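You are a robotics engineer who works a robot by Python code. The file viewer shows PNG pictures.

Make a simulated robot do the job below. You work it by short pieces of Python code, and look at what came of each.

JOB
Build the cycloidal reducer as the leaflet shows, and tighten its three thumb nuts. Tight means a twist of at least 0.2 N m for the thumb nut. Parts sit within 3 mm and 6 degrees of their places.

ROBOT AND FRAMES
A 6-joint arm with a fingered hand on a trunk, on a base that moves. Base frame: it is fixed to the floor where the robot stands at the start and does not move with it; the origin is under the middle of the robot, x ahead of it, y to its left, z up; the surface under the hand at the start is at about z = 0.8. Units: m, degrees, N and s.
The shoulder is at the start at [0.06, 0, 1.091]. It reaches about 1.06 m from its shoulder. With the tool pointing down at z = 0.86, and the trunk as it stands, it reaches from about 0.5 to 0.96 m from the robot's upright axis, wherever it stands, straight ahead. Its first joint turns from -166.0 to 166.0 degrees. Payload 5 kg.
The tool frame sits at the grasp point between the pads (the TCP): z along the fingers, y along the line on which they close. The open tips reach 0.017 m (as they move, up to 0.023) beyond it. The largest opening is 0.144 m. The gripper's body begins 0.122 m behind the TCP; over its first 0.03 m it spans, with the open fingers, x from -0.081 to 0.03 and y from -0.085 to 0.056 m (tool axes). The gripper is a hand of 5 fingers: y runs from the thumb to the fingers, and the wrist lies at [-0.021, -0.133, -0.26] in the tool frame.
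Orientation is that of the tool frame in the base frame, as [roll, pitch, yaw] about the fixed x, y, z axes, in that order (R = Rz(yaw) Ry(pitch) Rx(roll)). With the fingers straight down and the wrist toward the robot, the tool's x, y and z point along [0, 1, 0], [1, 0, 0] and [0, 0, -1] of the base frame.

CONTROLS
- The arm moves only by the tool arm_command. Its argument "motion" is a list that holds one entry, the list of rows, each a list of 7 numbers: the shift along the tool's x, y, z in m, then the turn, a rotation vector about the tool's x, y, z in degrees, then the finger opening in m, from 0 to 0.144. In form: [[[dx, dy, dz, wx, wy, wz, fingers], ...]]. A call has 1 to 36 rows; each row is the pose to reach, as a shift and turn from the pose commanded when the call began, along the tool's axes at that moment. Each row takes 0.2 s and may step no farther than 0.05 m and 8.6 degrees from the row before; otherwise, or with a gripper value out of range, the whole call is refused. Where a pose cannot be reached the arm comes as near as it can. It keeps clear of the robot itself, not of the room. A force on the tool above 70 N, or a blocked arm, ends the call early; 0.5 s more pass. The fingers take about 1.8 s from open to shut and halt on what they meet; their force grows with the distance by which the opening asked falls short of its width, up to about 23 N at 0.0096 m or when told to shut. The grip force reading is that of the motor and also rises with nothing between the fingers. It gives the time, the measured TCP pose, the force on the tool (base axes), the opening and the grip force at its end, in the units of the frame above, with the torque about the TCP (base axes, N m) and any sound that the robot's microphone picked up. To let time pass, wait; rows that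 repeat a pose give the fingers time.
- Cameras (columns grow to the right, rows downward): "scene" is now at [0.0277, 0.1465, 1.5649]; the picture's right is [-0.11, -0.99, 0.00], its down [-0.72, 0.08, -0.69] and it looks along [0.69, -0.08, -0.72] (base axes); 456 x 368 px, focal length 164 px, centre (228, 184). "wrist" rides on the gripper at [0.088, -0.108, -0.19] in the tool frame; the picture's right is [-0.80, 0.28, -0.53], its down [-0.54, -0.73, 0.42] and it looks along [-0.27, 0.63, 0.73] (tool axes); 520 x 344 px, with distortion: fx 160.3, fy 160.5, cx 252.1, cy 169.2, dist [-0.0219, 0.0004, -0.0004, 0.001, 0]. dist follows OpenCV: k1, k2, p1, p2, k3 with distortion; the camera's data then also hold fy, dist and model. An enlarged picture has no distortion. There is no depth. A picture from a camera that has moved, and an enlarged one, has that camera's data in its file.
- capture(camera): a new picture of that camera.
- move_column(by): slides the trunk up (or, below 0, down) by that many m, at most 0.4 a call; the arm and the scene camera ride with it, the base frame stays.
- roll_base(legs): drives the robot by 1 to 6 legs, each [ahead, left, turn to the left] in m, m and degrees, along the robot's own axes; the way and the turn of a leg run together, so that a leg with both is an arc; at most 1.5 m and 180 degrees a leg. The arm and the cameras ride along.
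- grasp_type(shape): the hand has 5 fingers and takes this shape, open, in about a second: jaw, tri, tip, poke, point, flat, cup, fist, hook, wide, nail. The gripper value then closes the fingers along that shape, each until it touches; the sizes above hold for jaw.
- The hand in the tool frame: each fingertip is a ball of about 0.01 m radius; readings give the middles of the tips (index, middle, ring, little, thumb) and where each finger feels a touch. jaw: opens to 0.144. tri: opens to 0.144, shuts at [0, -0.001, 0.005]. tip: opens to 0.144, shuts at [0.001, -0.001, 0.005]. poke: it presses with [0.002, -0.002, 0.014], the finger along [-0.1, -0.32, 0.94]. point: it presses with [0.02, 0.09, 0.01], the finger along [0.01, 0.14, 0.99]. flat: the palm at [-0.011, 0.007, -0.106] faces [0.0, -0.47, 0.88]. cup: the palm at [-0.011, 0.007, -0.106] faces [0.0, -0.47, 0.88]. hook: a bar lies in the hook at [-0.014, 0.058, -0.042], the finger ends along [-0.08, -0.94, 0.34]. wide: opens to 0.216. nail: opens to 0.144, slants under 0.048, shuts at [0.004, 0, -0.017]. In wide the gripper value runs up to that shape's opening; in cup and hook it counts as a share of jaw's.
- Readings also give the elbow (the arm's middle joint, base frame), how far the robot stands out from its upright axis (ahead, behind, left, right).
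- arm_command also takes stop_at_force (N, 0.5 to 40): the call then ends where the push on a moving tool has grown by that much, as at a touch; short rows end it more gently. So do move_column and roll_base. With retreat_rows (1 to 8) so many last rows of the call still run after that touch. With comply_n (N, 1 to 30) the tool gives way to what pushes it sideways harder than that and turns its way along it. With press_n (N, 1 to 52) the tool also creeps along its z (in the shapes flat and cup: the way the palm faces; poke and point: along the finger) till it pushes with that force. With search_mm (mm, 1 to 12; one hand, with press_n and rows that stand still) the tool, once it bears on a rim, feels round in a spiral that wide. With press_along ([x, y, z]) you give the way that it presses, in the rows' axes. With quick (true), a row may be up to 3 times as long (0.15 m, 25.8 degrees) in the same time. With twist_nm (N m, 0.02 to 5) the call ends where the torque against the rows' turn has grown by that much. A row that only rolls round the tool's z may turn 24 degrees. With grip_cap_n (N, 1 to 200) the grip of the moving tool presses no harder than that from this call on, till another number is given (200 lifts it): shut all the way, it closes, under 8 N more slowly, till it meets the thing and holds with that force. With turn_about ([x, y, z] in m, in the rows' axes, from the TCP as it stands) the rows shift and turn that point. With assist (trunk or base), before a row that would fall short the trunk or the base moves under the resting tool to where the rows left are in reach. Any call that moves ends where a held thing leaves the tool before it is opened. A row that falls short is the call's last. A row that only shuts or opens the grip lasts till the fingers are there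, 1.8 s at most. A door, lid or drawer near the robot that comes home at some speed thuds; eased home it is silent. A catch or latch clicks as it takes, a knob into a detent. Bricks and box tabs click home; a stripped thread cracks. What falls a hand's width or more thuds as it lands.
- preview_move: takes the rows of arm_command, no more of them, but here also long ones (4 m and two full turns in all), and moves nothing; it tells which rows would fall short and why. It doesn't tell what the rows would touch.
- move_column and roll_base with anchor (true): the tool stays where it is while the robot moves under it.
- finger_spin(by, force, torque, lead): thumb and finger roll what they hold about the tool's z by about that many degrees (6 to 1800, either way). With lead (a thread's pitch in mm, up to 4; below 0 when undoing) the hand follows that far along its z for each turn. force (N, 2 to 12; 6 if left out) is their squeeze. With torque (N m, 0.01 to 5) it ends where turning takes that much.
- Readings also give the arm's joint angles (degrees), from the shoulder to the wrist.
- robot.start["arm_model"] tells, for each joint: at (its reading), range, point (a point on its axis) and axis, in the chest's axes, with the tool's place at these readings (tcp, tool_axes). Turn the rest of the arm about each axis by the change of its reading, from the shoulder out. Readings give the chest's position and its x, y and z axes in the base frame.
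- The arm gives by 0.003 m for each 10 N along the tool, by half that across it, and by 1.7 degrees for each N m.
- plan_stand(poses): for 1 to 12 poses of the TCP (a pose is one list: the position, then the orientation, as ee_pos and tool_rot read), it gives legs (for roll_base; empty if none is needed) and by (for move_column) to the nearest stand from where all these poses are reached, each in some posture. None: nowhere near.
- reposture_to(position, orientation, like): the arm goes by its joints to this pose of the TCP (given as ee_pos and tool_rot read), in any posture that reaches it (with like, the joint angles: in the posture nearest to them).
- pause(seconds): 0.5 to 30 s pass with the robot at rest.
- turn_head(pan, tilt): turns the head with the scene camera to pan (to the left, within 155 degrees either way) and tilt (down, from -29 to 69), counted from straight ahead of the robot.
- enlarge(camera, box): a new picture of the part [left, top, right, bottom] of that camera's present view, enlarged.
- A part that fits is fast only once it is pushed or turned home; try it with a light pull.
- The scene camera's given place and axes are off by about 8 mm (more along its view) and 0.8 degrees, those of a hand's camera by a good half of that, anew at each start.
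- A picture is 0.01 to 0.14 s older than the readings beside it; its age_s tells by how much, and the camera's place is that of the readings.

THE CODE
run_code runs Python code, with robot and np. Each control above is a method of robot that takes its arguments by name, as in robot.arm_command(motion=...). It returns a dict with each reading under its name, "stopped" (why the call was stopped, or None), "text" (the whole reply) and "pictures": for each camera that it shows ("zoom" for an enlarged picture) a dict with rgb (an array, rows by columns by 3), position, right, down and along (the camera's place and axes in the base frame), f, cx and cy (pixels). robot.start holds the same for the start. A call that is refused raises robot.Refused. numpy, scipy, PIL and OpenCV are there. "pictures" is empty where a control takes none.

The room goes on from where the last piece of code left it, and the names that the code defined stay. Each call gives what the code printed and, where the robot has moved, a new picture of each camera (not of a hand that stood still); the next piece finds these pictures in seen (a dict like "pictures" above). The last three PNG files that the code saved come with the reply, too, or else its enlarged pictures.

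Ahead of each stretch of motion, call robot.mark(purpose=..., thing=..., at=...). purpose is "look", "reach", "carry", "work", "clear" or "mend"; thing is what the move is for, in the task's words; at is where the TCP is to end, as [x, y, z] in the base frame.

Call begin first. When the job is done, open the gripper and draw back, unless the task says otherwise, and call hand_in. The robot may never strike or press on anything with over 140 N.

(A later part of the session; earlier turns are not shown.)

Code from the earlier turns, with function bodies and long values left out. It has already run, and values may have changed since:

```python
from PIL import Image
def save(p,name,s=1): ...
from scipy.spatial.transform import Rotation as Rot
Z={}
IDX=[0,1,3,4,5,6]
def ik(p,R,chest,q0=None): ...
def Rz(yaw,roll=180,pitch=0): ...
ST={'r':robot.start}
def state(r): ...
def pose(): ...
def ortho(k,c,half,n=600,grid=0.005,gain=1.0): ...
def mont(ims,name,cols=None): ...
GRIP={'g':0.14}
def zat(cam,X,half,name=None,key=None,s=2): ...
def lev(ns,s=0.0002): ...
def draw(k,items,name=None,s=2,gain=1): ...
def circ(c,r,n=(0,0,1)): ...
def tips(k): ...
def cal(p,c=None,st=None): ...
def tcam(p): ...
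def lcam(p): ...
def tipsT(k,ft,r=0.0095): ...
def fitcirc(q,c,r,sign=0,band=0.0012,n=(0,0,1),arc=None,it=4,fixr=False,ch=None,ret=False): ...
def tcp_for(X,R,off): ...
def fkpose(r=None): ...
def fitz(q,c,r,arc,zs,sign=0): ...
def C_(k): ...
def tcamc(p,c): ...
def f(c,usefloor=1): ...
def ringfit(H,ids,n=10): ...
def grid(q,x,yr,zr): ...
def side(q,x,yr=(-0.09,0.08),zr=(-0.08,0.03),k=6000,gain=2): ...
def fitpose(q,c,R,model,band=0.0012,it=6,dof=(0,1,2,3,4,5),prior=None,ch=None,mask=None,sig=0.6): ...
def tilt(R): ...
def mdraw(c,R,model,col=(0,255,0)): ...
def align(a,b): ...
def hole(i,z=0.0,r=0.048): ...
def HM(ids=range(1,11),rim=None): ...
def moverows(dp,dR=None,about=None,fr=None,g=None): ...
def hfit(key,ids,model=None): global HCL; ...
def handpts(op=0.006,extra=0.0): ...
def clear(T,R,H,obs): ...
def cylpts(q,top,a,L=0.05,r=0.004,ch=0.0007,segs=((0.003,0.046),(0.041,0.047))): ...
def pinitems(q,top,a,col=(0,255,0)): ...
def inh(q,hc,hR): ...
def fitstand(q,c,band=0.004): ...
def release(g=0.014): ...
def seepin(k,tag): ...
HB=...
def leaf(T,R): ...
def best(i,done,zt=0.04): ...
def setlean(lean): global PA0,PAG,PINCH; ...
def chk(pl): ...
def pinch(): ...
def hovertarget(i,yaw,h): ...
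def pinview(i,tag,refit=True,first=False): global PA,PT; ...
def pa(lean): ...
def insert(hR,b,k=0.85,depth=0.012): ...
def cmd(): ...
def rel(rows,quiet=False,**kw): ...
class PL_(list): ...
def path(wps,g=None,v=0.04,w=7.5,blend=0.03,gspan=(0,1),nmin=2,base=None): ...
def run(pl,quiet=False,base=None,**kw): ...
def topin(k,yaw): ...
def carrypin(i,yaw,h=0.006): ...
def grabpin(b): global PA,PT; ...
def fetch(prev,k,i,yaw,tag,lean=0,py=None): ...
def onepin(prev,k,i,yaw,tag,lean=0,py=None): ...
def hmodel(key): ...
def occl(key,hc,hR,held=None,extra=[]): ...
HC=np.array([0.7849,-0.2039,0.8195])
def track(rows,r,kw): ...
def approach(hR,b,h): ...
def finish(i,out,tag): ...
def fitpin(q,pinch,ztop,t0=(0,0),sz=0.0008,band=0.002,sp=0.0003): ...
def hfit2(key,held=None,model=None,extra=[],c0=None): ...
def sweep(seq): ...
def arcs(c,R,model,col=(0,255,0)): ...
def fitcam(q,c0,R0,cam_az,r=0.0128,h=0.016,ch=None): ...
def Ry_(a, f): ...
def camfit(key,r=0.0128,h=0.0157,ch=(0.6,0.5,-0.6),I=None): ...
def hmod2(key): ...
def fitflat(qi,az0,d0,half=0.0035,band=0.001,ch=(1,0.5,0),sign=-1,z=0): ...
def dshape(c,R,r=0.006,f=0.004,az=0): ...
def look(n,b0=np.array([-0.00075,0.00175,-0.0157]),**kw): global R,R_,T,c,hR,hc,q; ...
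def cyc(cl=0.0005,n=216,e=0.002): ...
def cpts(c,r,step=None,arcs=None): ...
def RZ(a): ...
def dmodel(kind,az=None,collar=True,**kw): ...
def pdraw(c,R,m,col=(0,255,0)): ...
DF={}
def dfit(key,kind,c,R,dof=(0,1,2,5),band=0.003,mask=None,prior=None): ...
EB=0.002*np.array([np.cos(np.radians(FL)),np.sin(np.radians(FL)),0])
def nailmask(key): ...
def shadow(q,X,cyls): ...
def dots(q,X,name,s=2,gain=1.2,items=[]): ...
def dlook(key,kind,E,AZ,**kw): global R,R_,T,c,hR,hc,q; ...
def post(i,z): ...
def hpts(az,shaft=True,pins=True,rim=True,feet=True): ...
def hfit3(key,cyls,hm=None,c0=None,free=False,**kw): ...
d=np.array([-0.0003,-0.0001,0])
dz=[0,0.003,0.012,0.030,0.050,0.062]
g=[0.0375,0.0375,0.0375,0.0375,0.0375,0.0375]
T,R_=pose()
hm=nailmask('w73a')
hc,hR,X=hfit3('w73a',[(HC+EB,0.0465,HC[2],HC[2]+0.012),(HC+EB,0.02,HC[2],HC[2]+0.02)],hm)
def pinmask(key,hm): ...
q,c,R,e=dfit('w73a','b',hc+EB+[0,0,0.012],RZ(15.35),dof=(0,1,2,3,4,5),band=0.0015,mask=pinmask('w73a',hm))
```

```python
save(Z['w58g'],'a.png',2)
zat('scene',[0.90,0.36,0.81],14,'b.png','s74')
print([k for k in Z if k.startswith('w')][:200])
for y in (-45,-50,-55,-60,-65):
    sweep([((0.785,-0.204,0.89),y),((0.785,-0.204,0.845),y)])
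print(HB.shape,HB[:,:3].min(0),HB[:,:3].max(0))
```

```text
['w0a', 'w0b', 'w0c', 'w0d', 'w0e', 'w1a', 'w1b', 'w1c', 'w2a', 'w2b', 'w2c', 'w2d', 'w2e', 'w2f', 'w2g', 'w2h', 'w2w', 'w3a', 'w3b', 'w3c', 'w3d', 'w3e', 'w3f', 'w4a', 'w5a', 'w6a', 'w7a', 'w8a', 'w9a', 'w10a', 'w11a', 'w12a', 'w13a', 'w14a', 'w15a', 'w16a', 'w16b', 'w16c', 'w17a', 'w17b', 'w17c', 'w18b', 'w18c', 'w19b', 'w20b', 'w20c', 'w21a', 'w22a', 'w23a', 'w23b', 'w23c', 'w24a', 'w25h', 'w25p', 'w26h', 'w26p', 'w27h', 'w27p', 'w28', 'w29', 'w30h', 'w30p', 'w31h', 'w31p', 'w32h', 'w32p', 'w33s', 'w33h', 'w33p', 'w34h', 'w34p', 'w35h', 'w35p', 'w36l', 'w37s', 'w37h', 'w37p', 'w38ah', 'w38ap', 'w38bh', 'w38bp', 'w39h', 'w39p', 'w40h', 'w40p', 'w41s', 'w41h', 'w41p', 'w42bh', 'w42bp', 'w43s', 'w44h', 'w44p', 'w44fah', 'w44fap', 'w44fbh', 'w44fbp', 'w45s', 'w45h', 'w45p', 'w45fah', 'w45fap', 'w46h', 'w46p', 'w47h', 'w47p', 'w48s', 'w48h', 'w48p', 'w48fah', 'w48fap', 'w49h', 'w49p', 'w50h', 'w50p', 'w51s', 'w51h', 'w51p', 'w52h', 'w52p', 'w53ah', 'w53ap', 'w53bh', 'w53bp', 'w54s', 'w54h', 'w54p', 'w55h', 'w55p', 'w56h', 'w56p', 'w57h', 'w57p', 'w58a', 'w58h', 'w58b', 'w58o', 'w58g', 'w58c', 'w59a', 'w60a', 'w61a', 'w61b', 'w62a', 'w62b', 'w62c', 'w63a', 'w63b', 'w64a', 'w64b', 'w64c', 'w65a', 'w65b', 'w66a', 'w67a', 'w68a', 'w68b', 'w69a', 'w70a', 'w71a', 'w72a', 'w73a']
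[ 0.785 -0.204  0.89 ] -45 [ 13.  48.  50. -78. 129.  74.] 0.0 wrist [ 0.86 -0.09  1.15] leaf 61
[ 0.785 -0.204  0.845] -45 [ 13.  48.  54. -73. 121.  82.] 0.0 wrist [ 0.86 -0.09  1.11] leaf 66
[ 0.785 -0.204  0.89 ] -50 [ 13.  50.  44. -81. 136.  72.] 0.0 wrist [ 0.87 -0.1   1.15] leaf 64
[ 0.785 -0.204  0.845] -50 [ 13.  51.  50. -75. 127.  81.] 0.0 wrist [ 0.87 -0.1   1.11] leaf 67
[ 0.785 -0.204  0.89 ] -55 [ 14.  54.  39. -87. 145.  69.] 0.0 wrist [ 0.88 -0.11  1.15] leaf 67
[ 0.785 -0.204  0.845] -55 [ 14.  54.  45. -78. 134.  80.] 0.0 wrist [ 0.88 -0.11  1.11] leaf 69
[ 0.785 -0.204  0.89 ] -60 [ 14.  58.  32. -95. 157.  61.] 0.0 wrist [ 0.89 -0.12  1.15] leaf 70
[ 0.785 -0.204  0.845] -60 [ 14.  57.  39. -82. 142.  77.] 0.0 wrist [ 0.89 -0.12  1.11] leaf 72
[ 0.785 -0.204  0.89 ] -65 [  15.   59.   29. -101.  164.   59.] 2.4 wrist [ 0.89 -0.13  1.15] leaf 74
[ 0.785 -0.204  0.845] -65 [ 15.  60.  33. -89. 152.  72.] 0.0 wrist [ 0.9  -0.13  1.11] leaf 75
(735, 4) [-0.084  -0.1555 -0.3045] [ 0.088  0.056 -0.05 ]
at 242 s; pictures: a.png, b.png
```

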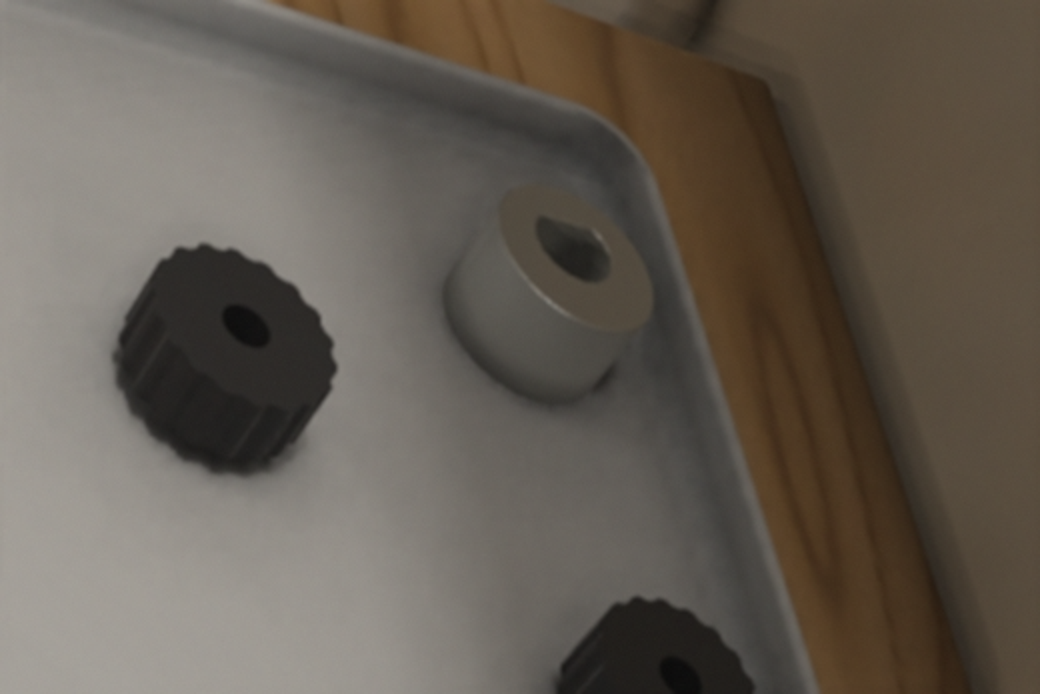

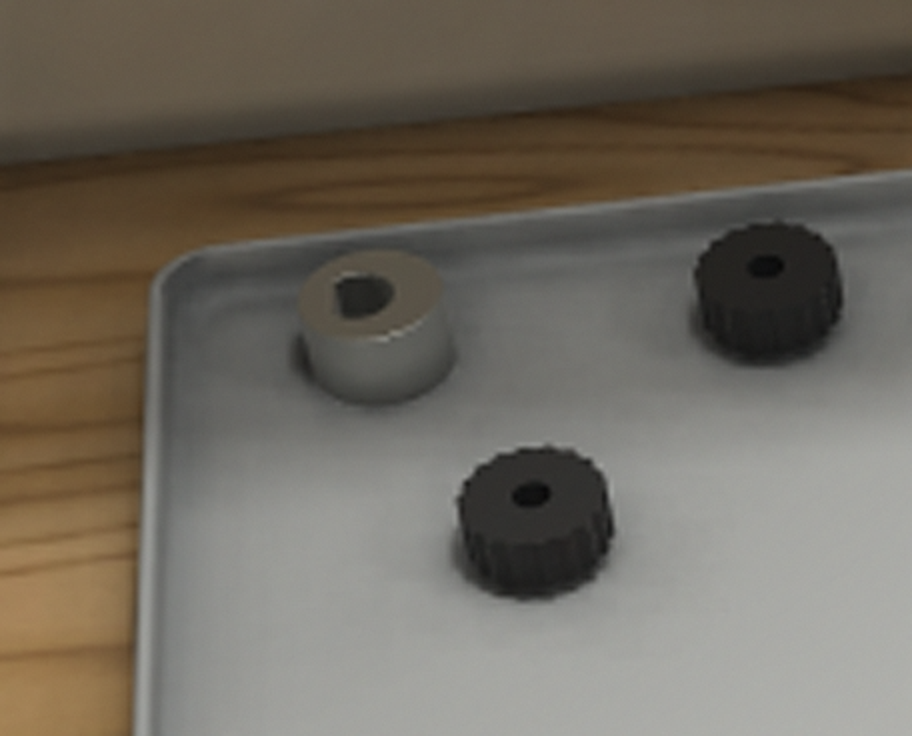

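```python
q=lcam('w58g');print(q['position'])
az=np.degrees(np.arctan2(0.376-q['position'][1],0.911-q['position'][0]))+180
mod=[((0,0,0),0.0128,0),((0,0,-0.016),0.0128,0,[(az-80,az+80)])]
cg,Rg,e,sd=fitpose(q,(0.9105,0.374,0.8205),np.eye(3),mod,band=0.003,it=7,dof=(0,1));print(cg,e)
cg2,Rg,e,sd=fitpose(q,cg,np.eye(3),mod,band=0.001,it=7,dof=(0,1,2));print(cg2,e)
s=C_('s74');cs,_,e,sd=fitpose(s,(0.9105,0.374,0.8205),np.eye(3),[((0,0,0),0.0128,0),((0,0,-0.016),0.0128,0,[(120,280)])],band=0.004,it=7,dof=(0,1));print(cs,e)
mont([ortho(q,cg,0.016,600,0.002,2),ortho(s,cs,0.016,600,0.002,2)],'a.png')
mont([ortho(q,[cg[0],cg[1],0.8135],0.1,690,0.01,1.6),ortho(s,[cs[0],cs[1],0.8135],0.1,690,0.01,1.6)],'b.png')
```

```text
[0.7052 0.0891 1.0422]
[0.9092 0.3738 0.8205] (0.052, 162)
[0.9093 0.3739 0.8204] (0.057, 162)
[0.9098 0.3743 0.8205] (0.111, 163)
at 242 s; pictures: a.png, b.png
```

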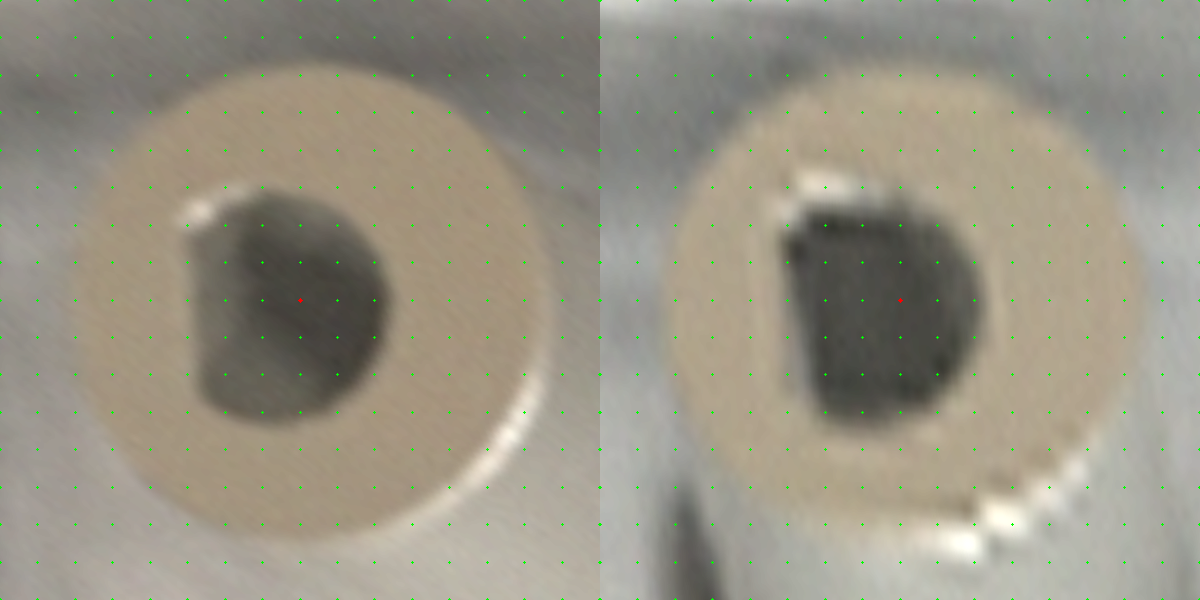

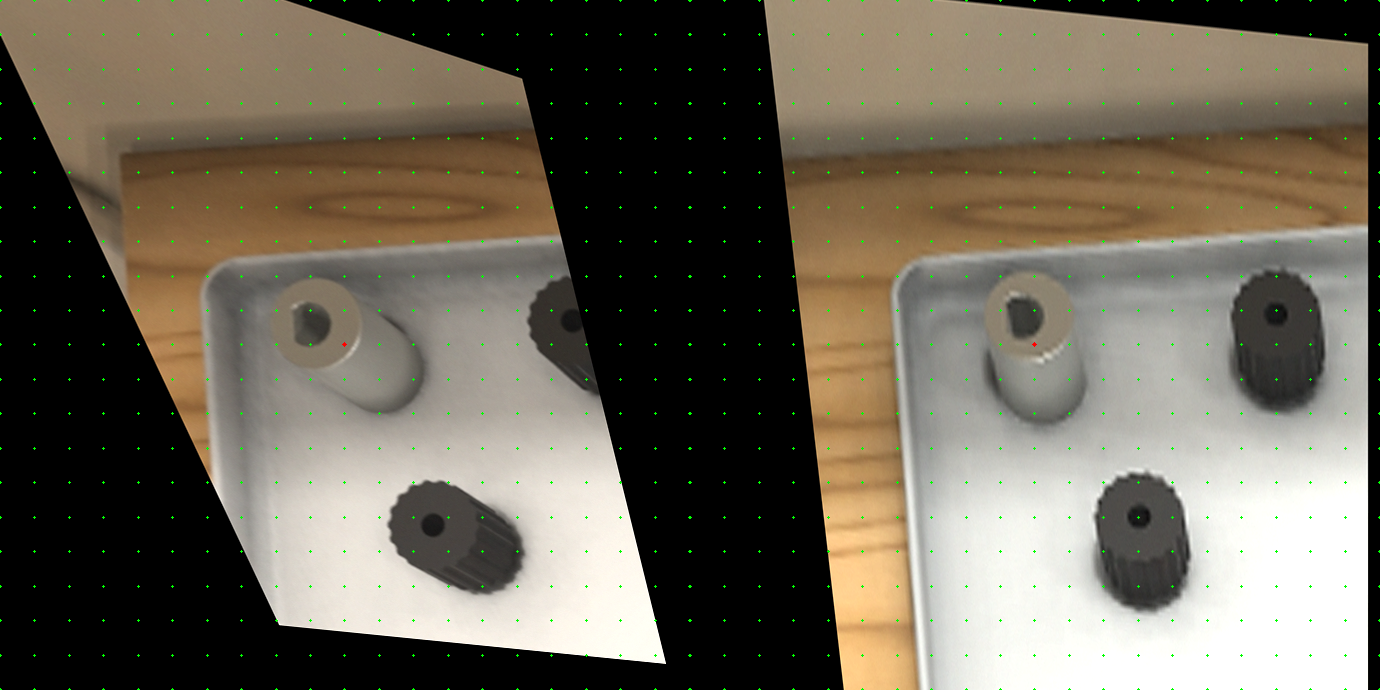

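```python
def nailpts(d=0.0):
    """spheres of the hand in the nail shape; d: each tip's offset from where it sits on a 38 mm collar"""
    S=[((0.003,-0.0284-d,-0.0177),(0.003,-0.0594-d,-0.0314),0.0108),((0.003,-0.0594-d,-0.0314),(0.003,-0.062-d/2,-0.07),0.0125),
       ((0.003,0.0243+d,-0.0165),(0.004,0.046+d,-0.0226),0.009),((0.004,0.046+d,-0.0226),(0.006,0.066+d*0.8,-0.05),0.0098),((0.006,0.066+d*0.8,-0.05),(0.01,0.042,-0.10),0.0115),
       ((-0.014,0.012,-0.046),(-0.018,0.050,-0.056),0.0098),((-0.018,0.050,-0.056),(-0.016,0.04,-0.11),0.011),((-0.038,0.008,-0.055),(-0.043,0.042,-0.052),0.0098),((-0.043,0.042,-0.052),(-0.042,0.035,-0.11),0.011),
       ((-0.056,0.002,-0.063),(-0.064,0.030,-0.064),0.0098),((-0.064,0.030,-0.064),(-0.068,0.025,-0.115),0.011)]
    return np.array([[*(np.array(a)+(np.array(b)-np.array(a))*t),r] for a,b,r in S for t in np.linspace(0,1,9)])
import itertools
print(np.unique(HB[:,3]));b=HB[HB[:,2]>-0.16];print(b[b[:,2]==b[:,2].max()][:,:2].min(0),b[b[:,2]==b[:,2].max()][:,:2].max(0),np.unique(HB[:,2].round(3)))
WN=np.array([np.cos(np.radians(4.2)),np.sin(np.radians(4.2)),0]);W0=WN@[0.985,0.374,0]
HH=np.r_[nailpts(0.0),HB[HB[:,2]<-0.118]]
def wall(T,R,H=HH): return round((W0-((T+H[:,:3]@R.T)@WN+H[:,3]).max())*1000)
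def RL(yaw,ly=0,lx=0): return Rz(yaw)@Rot.from_euler('y',-ly,degrees=True).as_matrix()@Rot.from_euler('x',-lx,degrees=True).as_matrix()
off=np.array([0.003,-0.0018,-0.013])
print('up axis for ly=10,lx=0 / ly=0,lx=5 at yaw 0',-RL(0,10,0)[:,2],-RL(0,0,5)[:,2])
for yaw in (95,100,105,110,120,130,140,150):
    print(yaw,[[wall(cg-RL(yaw,ly,lx)@off,RL(yaw,ly,lx)) for ly in (0,10,20,30)] for lx in (0,4,8)])
```

```text
[0.    0.025 0.05  0.06 ]
[-0.084  -0.0246] [0.034 0.056] [-0.304 -0.296 -0.287 -0.278 -0.269 -0.26  -0.251 -0.242 -0.233 -0.224 -0.216 -0.207 -0.198 -0.19  -0.189 -0.18  -0.17  -0.16  -0.15  -0.14  -0.13
 -0.12  -0.11  -0.1   -0.09  -0.08  -0.07  -0.06  -0.05 ]
up axis for ly=10,lx=0 / ly=0,lx=5 at yaw 0 [0.1736 0.     0.9848] [-0.      0.0872  0.9962]
95 [[-4, -4, -3, -3], [-1, -1, -1, -1], [2, 2, 2, 3]]
100 [[-3, -2, -2, -1], [0, 0, 1, 2], [3, 4, 4, 5]]
105 [[-2, -1, 0, 1], [1, 2, 3, 5], [4, 5, 7, 8]]
110 [[-4, 1, 3, 5], [2, 4, 6, 8], [5, 7, 10, 11]]
120 [[-14, -6, 4, 12], [-7, 2, 11, 16], [0, 9, 16, 19]]
130 [[-22, -10, 2, 16], [-16, -4, 9, 20], [-10, 3, 16, 24]]
140 [[-27, -13, 3, 19], [-22, -7, 9, 22], [-16, -1, 15, 26]]
150 [[-29, -12, 6, 20], [-25, -8, 11, 23], [-20, -3, 14, 26]]
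at 242 s; pictures: none, as the robot has not moved
```

```python
ch=np.array(ST['r']['chest position']);q0=np.array(ST['r']['joint angles'],float)
def ikp(p,R,qs):
    q,e=ik(np.array(p),R,ch,qs);return q,e
qpick=np.array([-25,55,0,45,0,20,-10.])
for yaw in (105,115,130,145,160,175):
    for ly,lx in ((0,4),(10,4),(20,4),(25,4),(30,4)):
        Rp=RL(yaw,ly,lx);Rq=RZ(-161.65)@Rp;w=wall(cg-Rp@off,Rp)
        if w<5: continue
        q1,e1=ikp([0.785,-0.204,0.885],Rq,q0)
        print(yaw,ly,lx,'wall',w,'place',q1[IDX].round(0),round(e1,1))
```

```text
105 30 4 wall 5 place [ 18.  60.  28. -97. 164.  35.] 40.4
115 10 4 wall 5 place [  13.   62.   26. -108.  164.   36.] 3.8
115 20 4 wall 9 place [  15.   62.   25. -106.  164.   30.] 18.6
115 25 4 wall 11 place [  15.   62.   25. -105.  164.   27.] 26.1
115 30 4 wall 12 place [  15.   62.   25. -104.  164.   24.] 33.7
130 20 4 wall 9 place [  13.   65.   21. -113.  164.   15.] 4.9
130 25 4 wall 16 place [  13.   65.   21. -113.  164.   13.] 12.7
130 30 4 wall 20 place [  13.   66.   21. -113.  164.   10.] 20.5
145 20 4 wall 10 place [ 11.  54.  41. -89. 133.  36.] 0.0
145 25 4 wall 17 place [  11.   63.   26. -103.  149.   16.] 0.0
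145 30 4 wall 22 place [  11.   70.   14. -120.  164.   -5.] 5.1
160 20 4 wall 12 place [ 10.  44.  59. -79. 110.  44.] 0.0
160 25 4 wall 18 place [  9.  49.  51. -84. 118.  35.] 0.0
160 30 4 wall 24 place [  9.  55.  42. -91. 128.  24.] 0.0
175 20 4 wall 16 place [  9.  36.  72. -74.  92.  46.] 0.0
175 25 4 wall 22 place [  8.  39.  67. -77.  98.  40.] 0.0
175 30 4 wall 29 place [  8.  43.  62. -82. 105.  33.] 0.0
at 242 s; pictures: none, as the robot has not moved
```

```python
HT=np.r_[handpts(0.034),nailpts(0)[45:],HB]
toff=np.array([0.0006,-0.001,0.005])     # middle between the tip balls
for yaw in (160,165,170,175):
    Rp=RL(yaw,21,3);Tp=np.array([cg[0],cg[1],0.8047+0.014])-Rp@toff
    qs=q0.copy()
    for f in np.linspace(0,1,12)[1:]:
        qs,e=ikp(np.array([0.785,-0.206,0.90])*(1-f)+(Tp+[0,0,0.03])*f,RL(-28.8+(yaw+28.8)*f,21*f,3*f),qs)
    qs,e=ikp(Tp,Rp,qs);print(yaw,Tp,qs[IDX].round(0),round(e,1),'wall',wall(Tp,Rp,HT),wall(Tp,Rp,np.r_[handpts(0.034),HH[45:]]))
```

```text
160 [0.9083 0.3749 0.8236] [-18.  39.  76.  31.  36. -97.] 0.0 wall 0 21
165 [0.9082 0.3748 0.8236] [ -17.   40.   74.   32.   41. -105.] 0.0 wall 3 23
170 [0.9081 0.3747 0.8236] [ -16.   42.   71.   33.   47. -112.] 0.0 wall 6 24
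175 [0.908  0.3746 0.8236] [ -15.   43.   68.   32.   52. -118.] 0.0 wall 10 26
at 242 s; pictures: none, as the robot has not moved
```

```python
Rp=RL(175,21,3);Tp=np.array([cg[0],cg[1],0.8047+0.014])-Rp@toff;Th=Tp+[-0.005,0,0.024]
def via(f): return RL(-28.8+203.8*f,21*f**2,3*f)
wps=[(np.array([0.79,-0.06,0.91]),via(0.25)),(np.array([0.81,0.10,0.91]),via(0.5)),(np.array([0.845,0.26,0.905]),via(0.75)),(Th+[-0.012,-0.01,0.025],via(0.96)),(Th,Rp)]
GRIP['g']=0.144
pl=path(wps,g=0.032,v=0.04,w=8.0,blend=0.025,gspan=(0,0.5));chk(pl);print(min(wall(p,R,HT) for p,R,g in pl),[wall(p,R,HT) for p,R,g in pl][-10:])
robot.mark(purpose='reach',thing='steel cam',at=[float(a) for a in Tp])
r=state(robot.grasp_type(shape='tip'))
r=run(pl)
T,R_=pose();zat('wrist',cg+[0,0,0.005],45,'a.png','w75a');zat('wrist',cg+[0,0,-0.004],18,'b.png','w75b');
```

```text
n 28 end [ -15.   41.   68.   30.   54. -116.    0.] j4max 101.0 j6min 31.0 step 14.0 leaflet 64
15 [83, 70, 58, 48, 39, 31, 25, 20, 16, 15]
   landed off by [0.6 0.1 0.9] [ 0.02  0.2  -0.3 ]
t: 249.6 | ee_pos: [0.9036, 0.3747, 0.8485] | tool_rot: [177.0, 20.8, 174.7] | contact_force: [-0.5, -0.9, -0.2] | moment: [0.01, 0.01, 0.0] | opening: 0.0311 | grasp_force: 0.0 | joint angles: [-15.3, 40.9, 0.0, 68.6, 30.4, 53.8, -116.3] | joints allow a turn about the tool's z of: [50.0, -40.0]
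   index [-0.0005  0.0262  0.0053] thumb [ 0.0001 -0.0286  0.004 ] mid [-0.0002 -0.0012  0.0046]
at 250 s; pictures: scene, wrist, a.png, b.png
```

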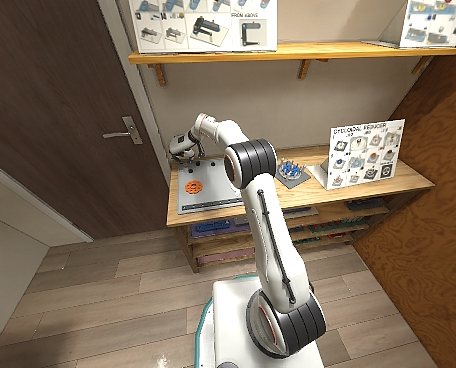

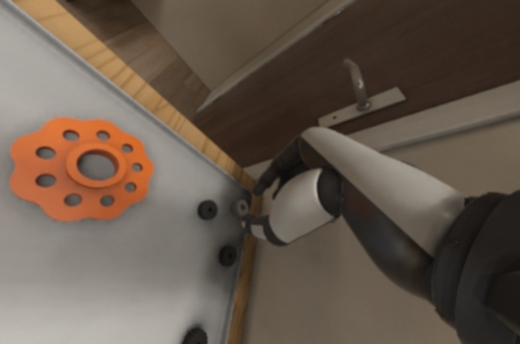

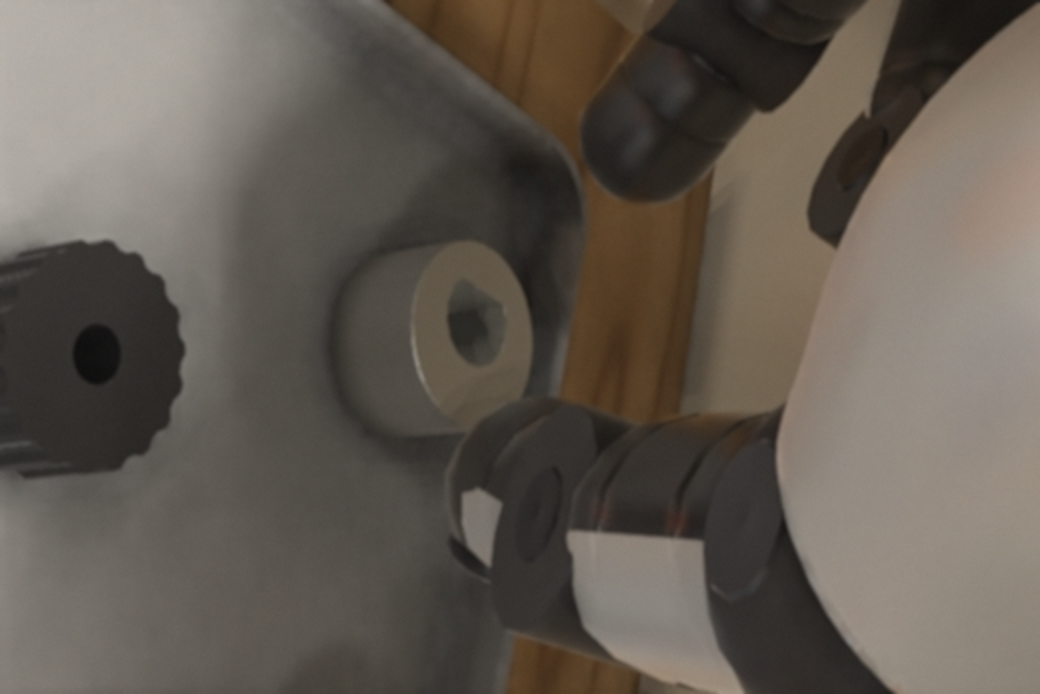

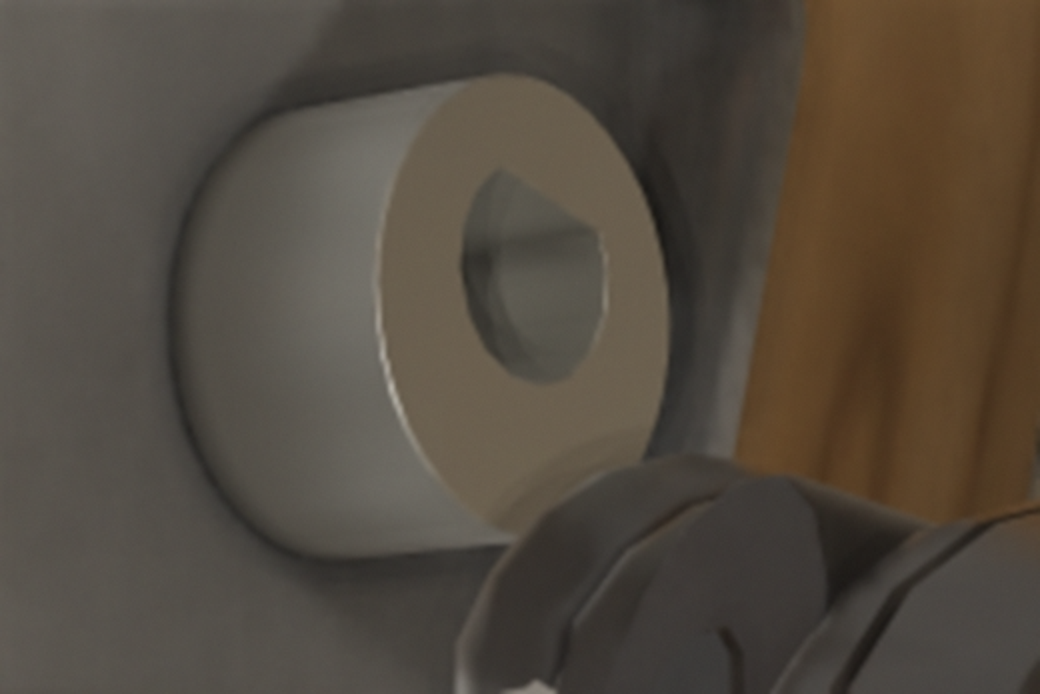

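```python
zat('wrist',DF['o'][0],85,None,'w75o')
q,co,Ro,e=dfit('w75o','o',*DF['o'],dof=(0,1,2,3,4,5));print('orange',co,np.degrees(Rot.from_matrix(Ro).as_rotvec()).round(2),e)
q=lcam('w75b');az=np.degrees(np.arctan2(*(q['position']-cg)[1::-1]));print(az)
mod=[((0,0,0),0.0128,0,[(az-200,az+55)]),((0,0,-0.016),0.0128,0,[(az-75,az+75)])]
for z in (0.8195,0.8205):
    c,R,e,sd=fitpose(q,(cg[0],cg[1],z),np.eye(3),mod,band=0.003,it=8,dof=(0,1),ch=(1.5,0.3,-0.8));print(c,e)
c2,R,e,sd=fitpose(q,c,np.eye(3),mod,band=0.001,it=8,dof=(0,1,2),ch=(1.5,0.3,-0.8));print('free',c2,e)
qi=inh(q,c,np.eye(3));print(fitflat(qi,96,0.0063,sign=0,ch=(1,0,-1)))
draw(q,arcs(c,R,mod)+[(dshape(c+RZ(96)@[0.002,0,0],np.eye(3),0.0063,0.0043,96),(255,0,0))],'a.png',2,1.8);
Image.fromarray(ortho(qi,(0,0,0),0.016,640,0.002,2)).save('b.png')
print('ball middle',T+R_@toff)
```

```text
orange [0.7333 0.3219 0.8129] [ 0.05  0.29 18.23] (0.051, 471)
-147.7765896993398
[0.908  0.374  0.8195] (0.03, 117)
[0.9071 0.3733 0.8205] (0.028, 122)
free [0.9064 0.3727 0.8213] (0.024, 124)
(np.float64(93.07), np.float64(6.3))
ball middle [0.9048 0.3739 0.8436]
at 250 s; pictures: a.png, b.png
```

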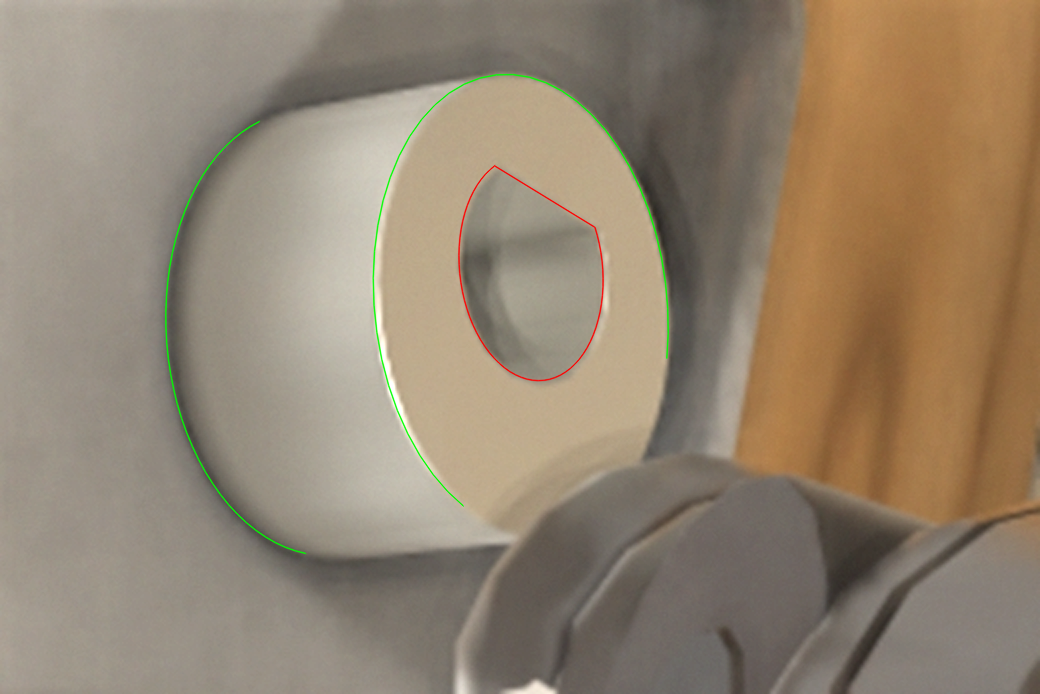

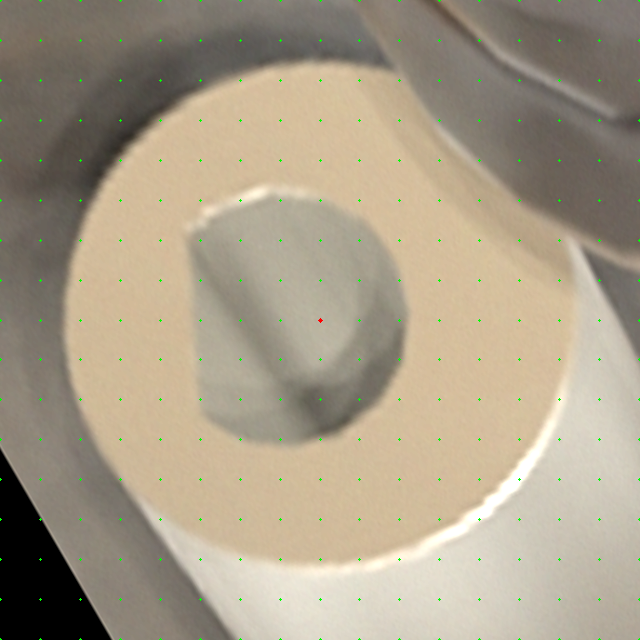

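```python
d=np.array([0.0029,-0.0005,0]);dz=[0.003,0.008,0.013,0.018,0.022,0.0245,0.0262]
r=run(moverows([d*min(1,(i+1)/2)-[0,0,z] for i,z in enumerate(dz)]),stop_at_force=2)
T,R_=pose();zat('wrist',cg+[0,0,-0.002],24,None,'w76b');q=lcam('w76b')
mod=[((0,0,0),0.0128,0,[(az-200,az-140),(az-90,az+15)]),((0,0,-0.016),0.0128,0,[(az-75,az+25)])]
c,R,e,sd=fitpose(q,(0.9075,0.3736,0.820),np.eye(3),mod,band=0.003,it=8,dof=(0,1),ch=(1.5,0.3,-0.8));print(c,e,'ball middle',T+R_@toff)
draw(q,arcs(c,R,mod),'a.png',2,1.8);
```

```text
t: 251.6 | ee_pos: [0.9067, 0.3728, 0.8239] | tool_rot: [177.0, 20.8, 174.7] | contact_force: [-0.3, -1.0, 1.3] | moment: [-0.07, 0.03, 0.0] | opening: 0.0311 | grasp_force: 0.1 | touch: [-, -, -, -, [0.0052, -0.0323, 0.0185]] | joint angles: [-15.1, 42.4, 0.0, 69.4, 32.6, 52.0, -118.3] | joints allow a turn about the tool's z of: [50.0, -40.0] | stopped in row 7: the force on the tool changed by as much as was asked; the commanded pose now lies on the row's line, as far along as the tool got
   index [-0.0005  0.0262  0.0053] thumb [-0.0002 -0.0272  0.0039] mid [-0.0003 -0.0005  0.0046]
[0.908  0.3738 0.82  ] (0.049, 81) ball middle [0.9079 0.372  0.819 ]
at 252 s; pictures: scene, wrist, a.png
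```

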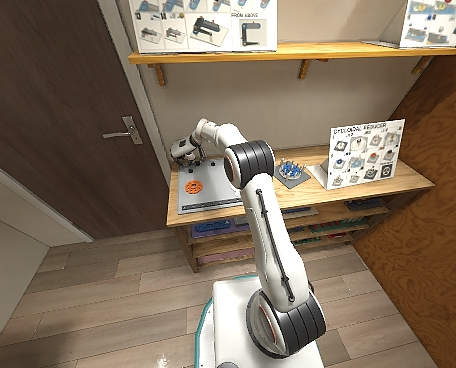

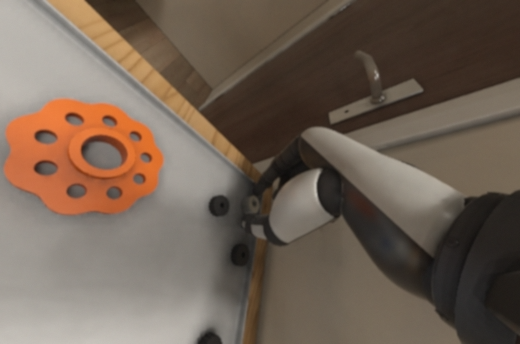

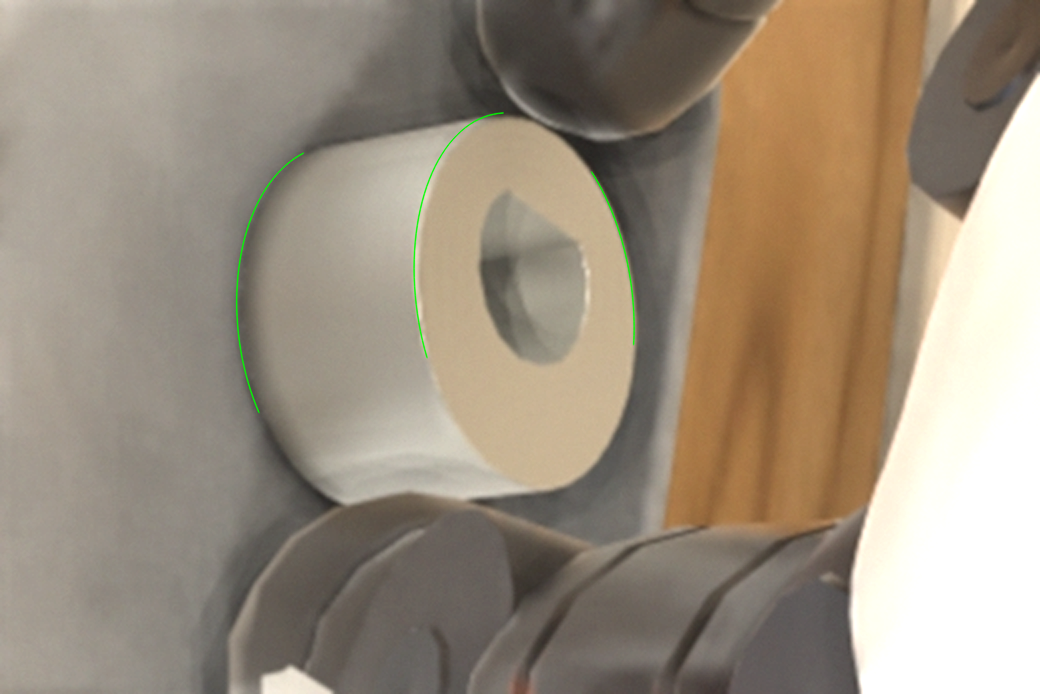

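```python
nl=T+R_@np.array([0.0052,-0.0323,0.0185])
ax=np.array([np.cos(np.radians(174.7)),np.sin(np.radians(174.7)),0]);dR=Rot.from_rotvec(ax*np.radians(4)).as_matrix()
ti=T+R_@[-0.0005,0.0262,0.0053];print('index z before/after',ti[2],(nl+dR@(ti-nl))[2])
assert (nl+dR@(ti-nl))[2]<ti[2]
pl=moverows([np.array([0,0.0003,0.0003]),np.array([0,0.0005,0.0002]),np.array([0,0.0005,0.0002])],dR,nl,fr=[0.6,1,1],g=[0.032,0.032,0.0])
r=run(pl,grip_cap_n=9)
T,R_=pose();print([ (T+R_@np.array(t)).round(4) for t in (r['fingertips'][0],r['fingertips'][4])])
zat('wrist',cg+[0,0,-0.002],24,'a.png','w77b');
```

```text
index z before/after 0.820411602357835 0.8163427110793536
t: 253.6 | ee_pos: [0.9076, 0.3757, 0.8227] | tool_rot: [-179.0, 21.1, 176.2] | contact_force: [-1.2, 0.6, 3.0] | moment: [0.08, -0.01, 0.0] | opening: 0.0211 | grasp_force: 8.8 | touch: [[0.002, 0.0156, 0.0094], -, -, -, [-0.0001, -0.0132, 0.0039]] | joint angles: [-16.6, 43.2, 0.0, 67.1, 26.1, 52.1, -113.0] | joints allow a turn about the tool's z of: [40.0, -30.0]
   index [0.0006 0.0206 0.0063] thumb [ 0.0001 -0.0223  0.0038] mid [ 0.0003 -0.0009  0.005 ]
[array([0.9108, 0.396 , 0.8163]), array([0.9072, 0.3533, 0.8195])]
at 254 s; pictures: scene, wrist, a.png
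```

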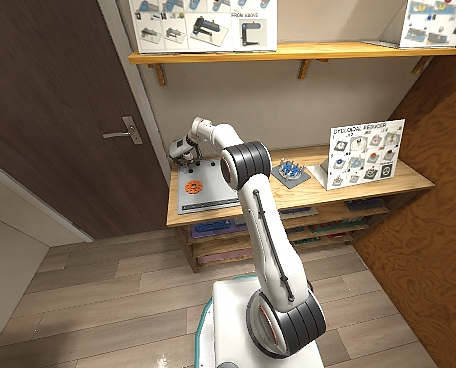

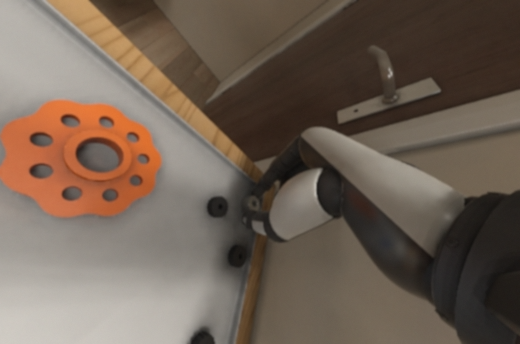

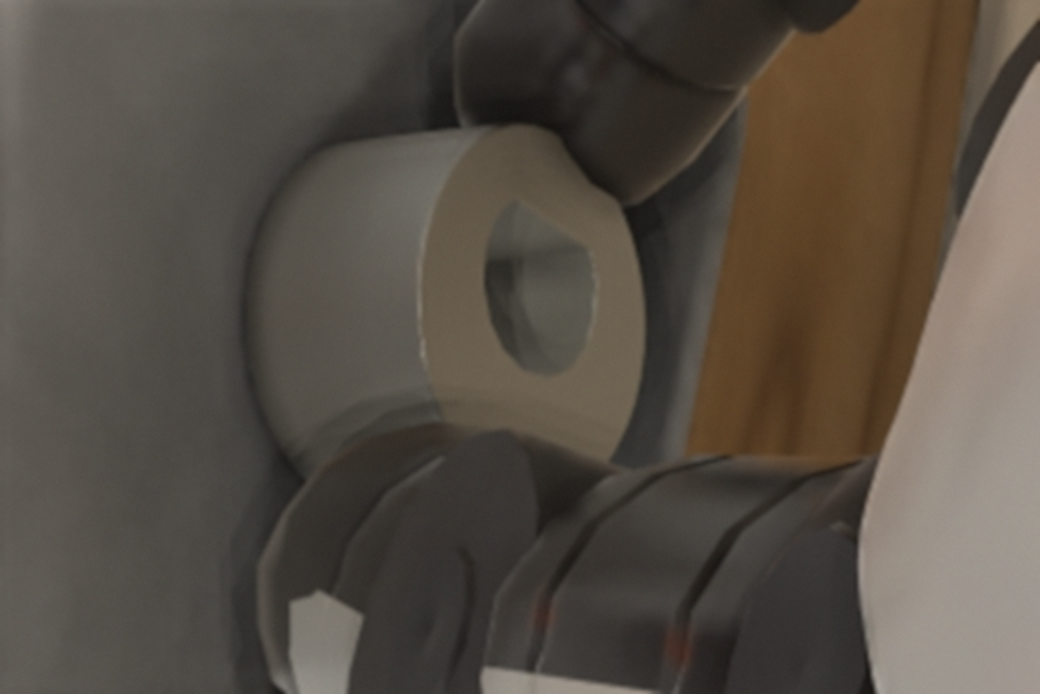

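```python
robot.mark(purpose='carry',thing='steel cam',at=[0.785,-0.203,0.86])
r=run(moverows([np.array([x,0,z]) for x,z in ((0,0.004),(-0.001,0.011),(-0.003,0.018))]))
T,R_=pose();zat('wrist',T+[0,0,-0.008],24,None,'w78b');q=lcam('w78b')
def scfit(key,c0,R0,h=0.0157,r=0.0128,ch=(1.5,0.3,-0.8),band=0.0012):
    q=lcam(key);az=np.degrees(np.arctan2(*(q['position']-c0)[1::-1]))
    mod=[((0,0,0),r,0,[(az-105,az+20),(az+105,az+200)]),((0,0,-h),r,0,[(az-80,az+25)])]
    c,R,e,sd=fitpose(q,c0,R0,mod,band=0.002,it=3,dof=(0,1),ch=ch)
    c,R,e,sd=fitpose(q,c,R,mod,band=band,it=7,ch=ch);return q,c,align([0,0,1],R[:,2]),e,mod
for h in (0.0157,0.016):
    q,c,R,e,mod=scfit('w78b',T+R_@toff+[0,0,0.001],np.eye(3),h);print((R_.T@(c-T)*1000).round(2),tilt(R).round(1),e,fitflat(inh(q,c,R),94,0.0063,sign=0,ch=(1,0,-1)))
print('top above contacts',[(R.T@(c-T-R_@np.array(t))*1000).round(1) for t in (r['touch'][0],r['touch'][4])])
draw(q,arcs(c,R,mod)+[(dshape(c+R@RZ(94)@[0.002,0,0],R,0.0063,0.0043,94),(255,0,0))],'a.png',2,1.8);
```

```text
t: 254.6 | ee_pos: [0.9041, 0.3749, 0.8407] | tool_rot: [-178.9, 20.9, 176.2] | contact_force: [-0.6, -0.2, -0.3] | moment: [-0.02, -0.03, 0.02] | opening: 0.0204 | grasp_force: 3.9 | touch: [[0.0007, 0.0131, 0.0051], -, -, -, [0.0018, -0.0133, 0.0032]] | joint angles: [-16.6, 41.9, 0.0, 66.6, 24.2, 53.8, -111.8] | joints allow a turn about the tool's z of: [40.0, -30.0]
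   index [0.0008 0.0206 0.0058] thumb [ 0.001  -0.0216  0.0034] mid [ 0.0009 -0.0005  0.0046]
[ 0.78 -0.22  2.92] [1.1 1. ] (0.017, 107) (np.float64(94.75), np.float64(6.21))
[-0.05  0.87  4.7 ] [0.6 0.9] (0.02, 105) (np.float64(94.54), np.float64(6.21))
top above contacts [array([ -0.3, -12.2,   0.7]), array([ 3.3, 14. , -0.7])]
at 255 s; pictures: scene, wrist, a.png
```

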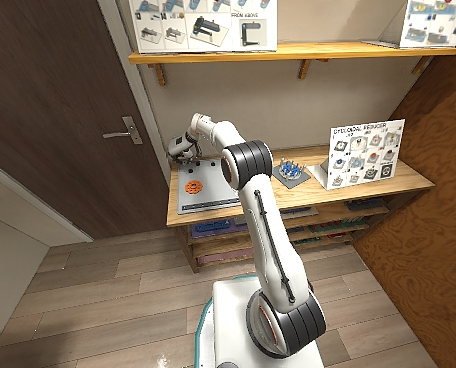

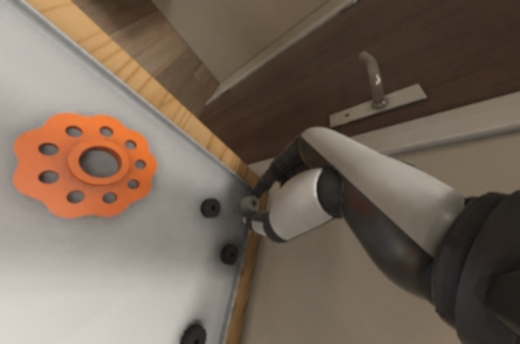

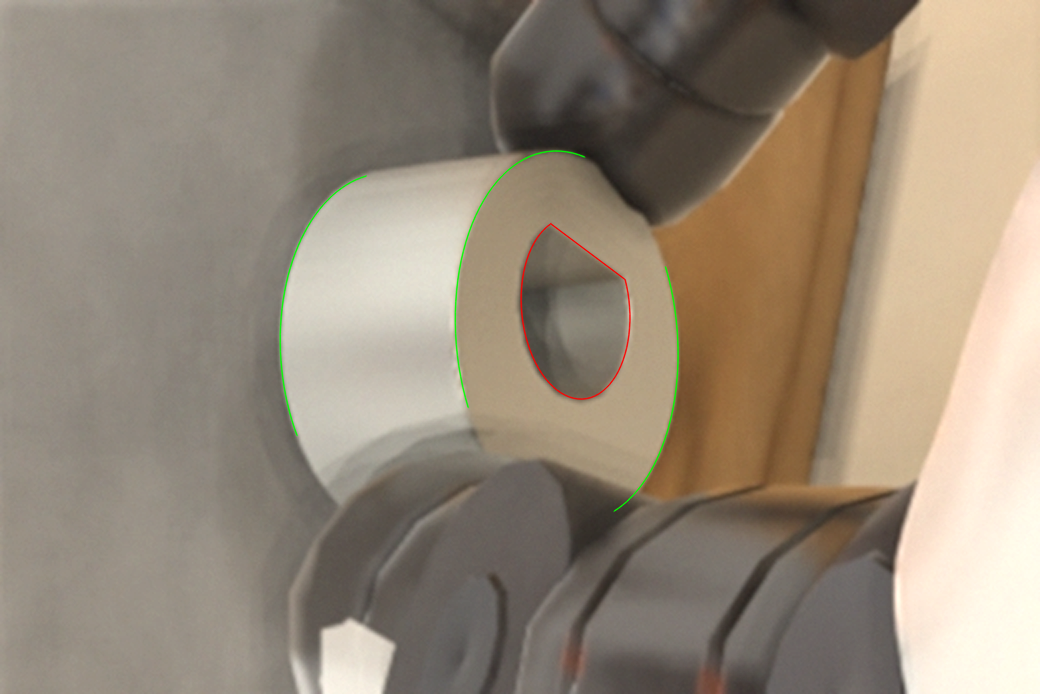

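```python
q,c,R,e,mod=scfit('w78b',T+R_@toff+[0,0,0.001],np.eye(3));SI=dict(c=R_.T@(c-T),R=R_.T@R@RZ(94.6))
p0,Rc0=cmd()
pl=path([(p0+[-0.012,-0.015,0.012],RZ(-6)@Rc0),(np.array([0.82,0.215,0.856]),RZ(-62)@Rc0)],v=0.025,w=7,blend=0.015);chk(pl);print([wall(p,R,HT) for p,R,g in pl])
r=run(pl)
T,R_=pose();zat('wrist',T+[0,0,-0.008],24,None,'w79b')
q,c,R,e,mod=scfit('w79b',T+R_@SI['c'],align([0,0,1],(R_@SI['R'])[:,2]));print((R_.T@(c-T)*1000).round(2),tilt(R).round(1),tilt(R_@SI['R']).round(1),e,fitflat(inh(q,c,R),32.6,0.0063,sign=0,ch=(1,0,-1)))
draw(q,arcs(c,R,mod)+[(dshape(c+R@RZ(32.6)@[0.002,0,0],R,0.0063,0.0043,32.6),(255,0,0))],'a.png',2,1.5);
```

```text
n 11 end [-19.  17. 102. -40.  29.   6.   0.] j4max 102.0 j6min 25.0 step 17.0 leaflet 478
[15, 22, 28, 35, 43, 52, 62, 73, 85, 97, 102]
   landed off by [-0.2 -0.1 -0.3] [ 0.16 -0.06 -0.24]
t: 257.3 | ee_pos: [0.8198, 0.2149, 0.8557] | tool_rot: [-178.9, 20.8, 114.1] | contact_force: [-0.3, 0.0, -1.0] | moment: [-0.02, -0.02, 0.02] | opening: 0.0211 | grasp_force: 3.9 | touch: [[0.0006, 0.0128, 0.0061], -, -, -, [0.0008, -0.0129, 0.0041]] | joint angles: [-18.9, 17.2, 0.0, 102.2, -40.2, 29.3, 5.9] | joints allow a turn about the tool's z of: [140.0, 0.0]
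   index [0.0001 0.02   0.0061] thumb [ 0.001  -0.0216  0.0034] mid [ 0.0006 -0.0008  0.0047]
[ 1.02 -0.45  2.27] [ 2.  -0.5] [ 1.4 -0.6] (0.015, 96) (np.float64(34.07), np.float64(6.27))
at 257 s; pictures: scene, wrist, a.png
```

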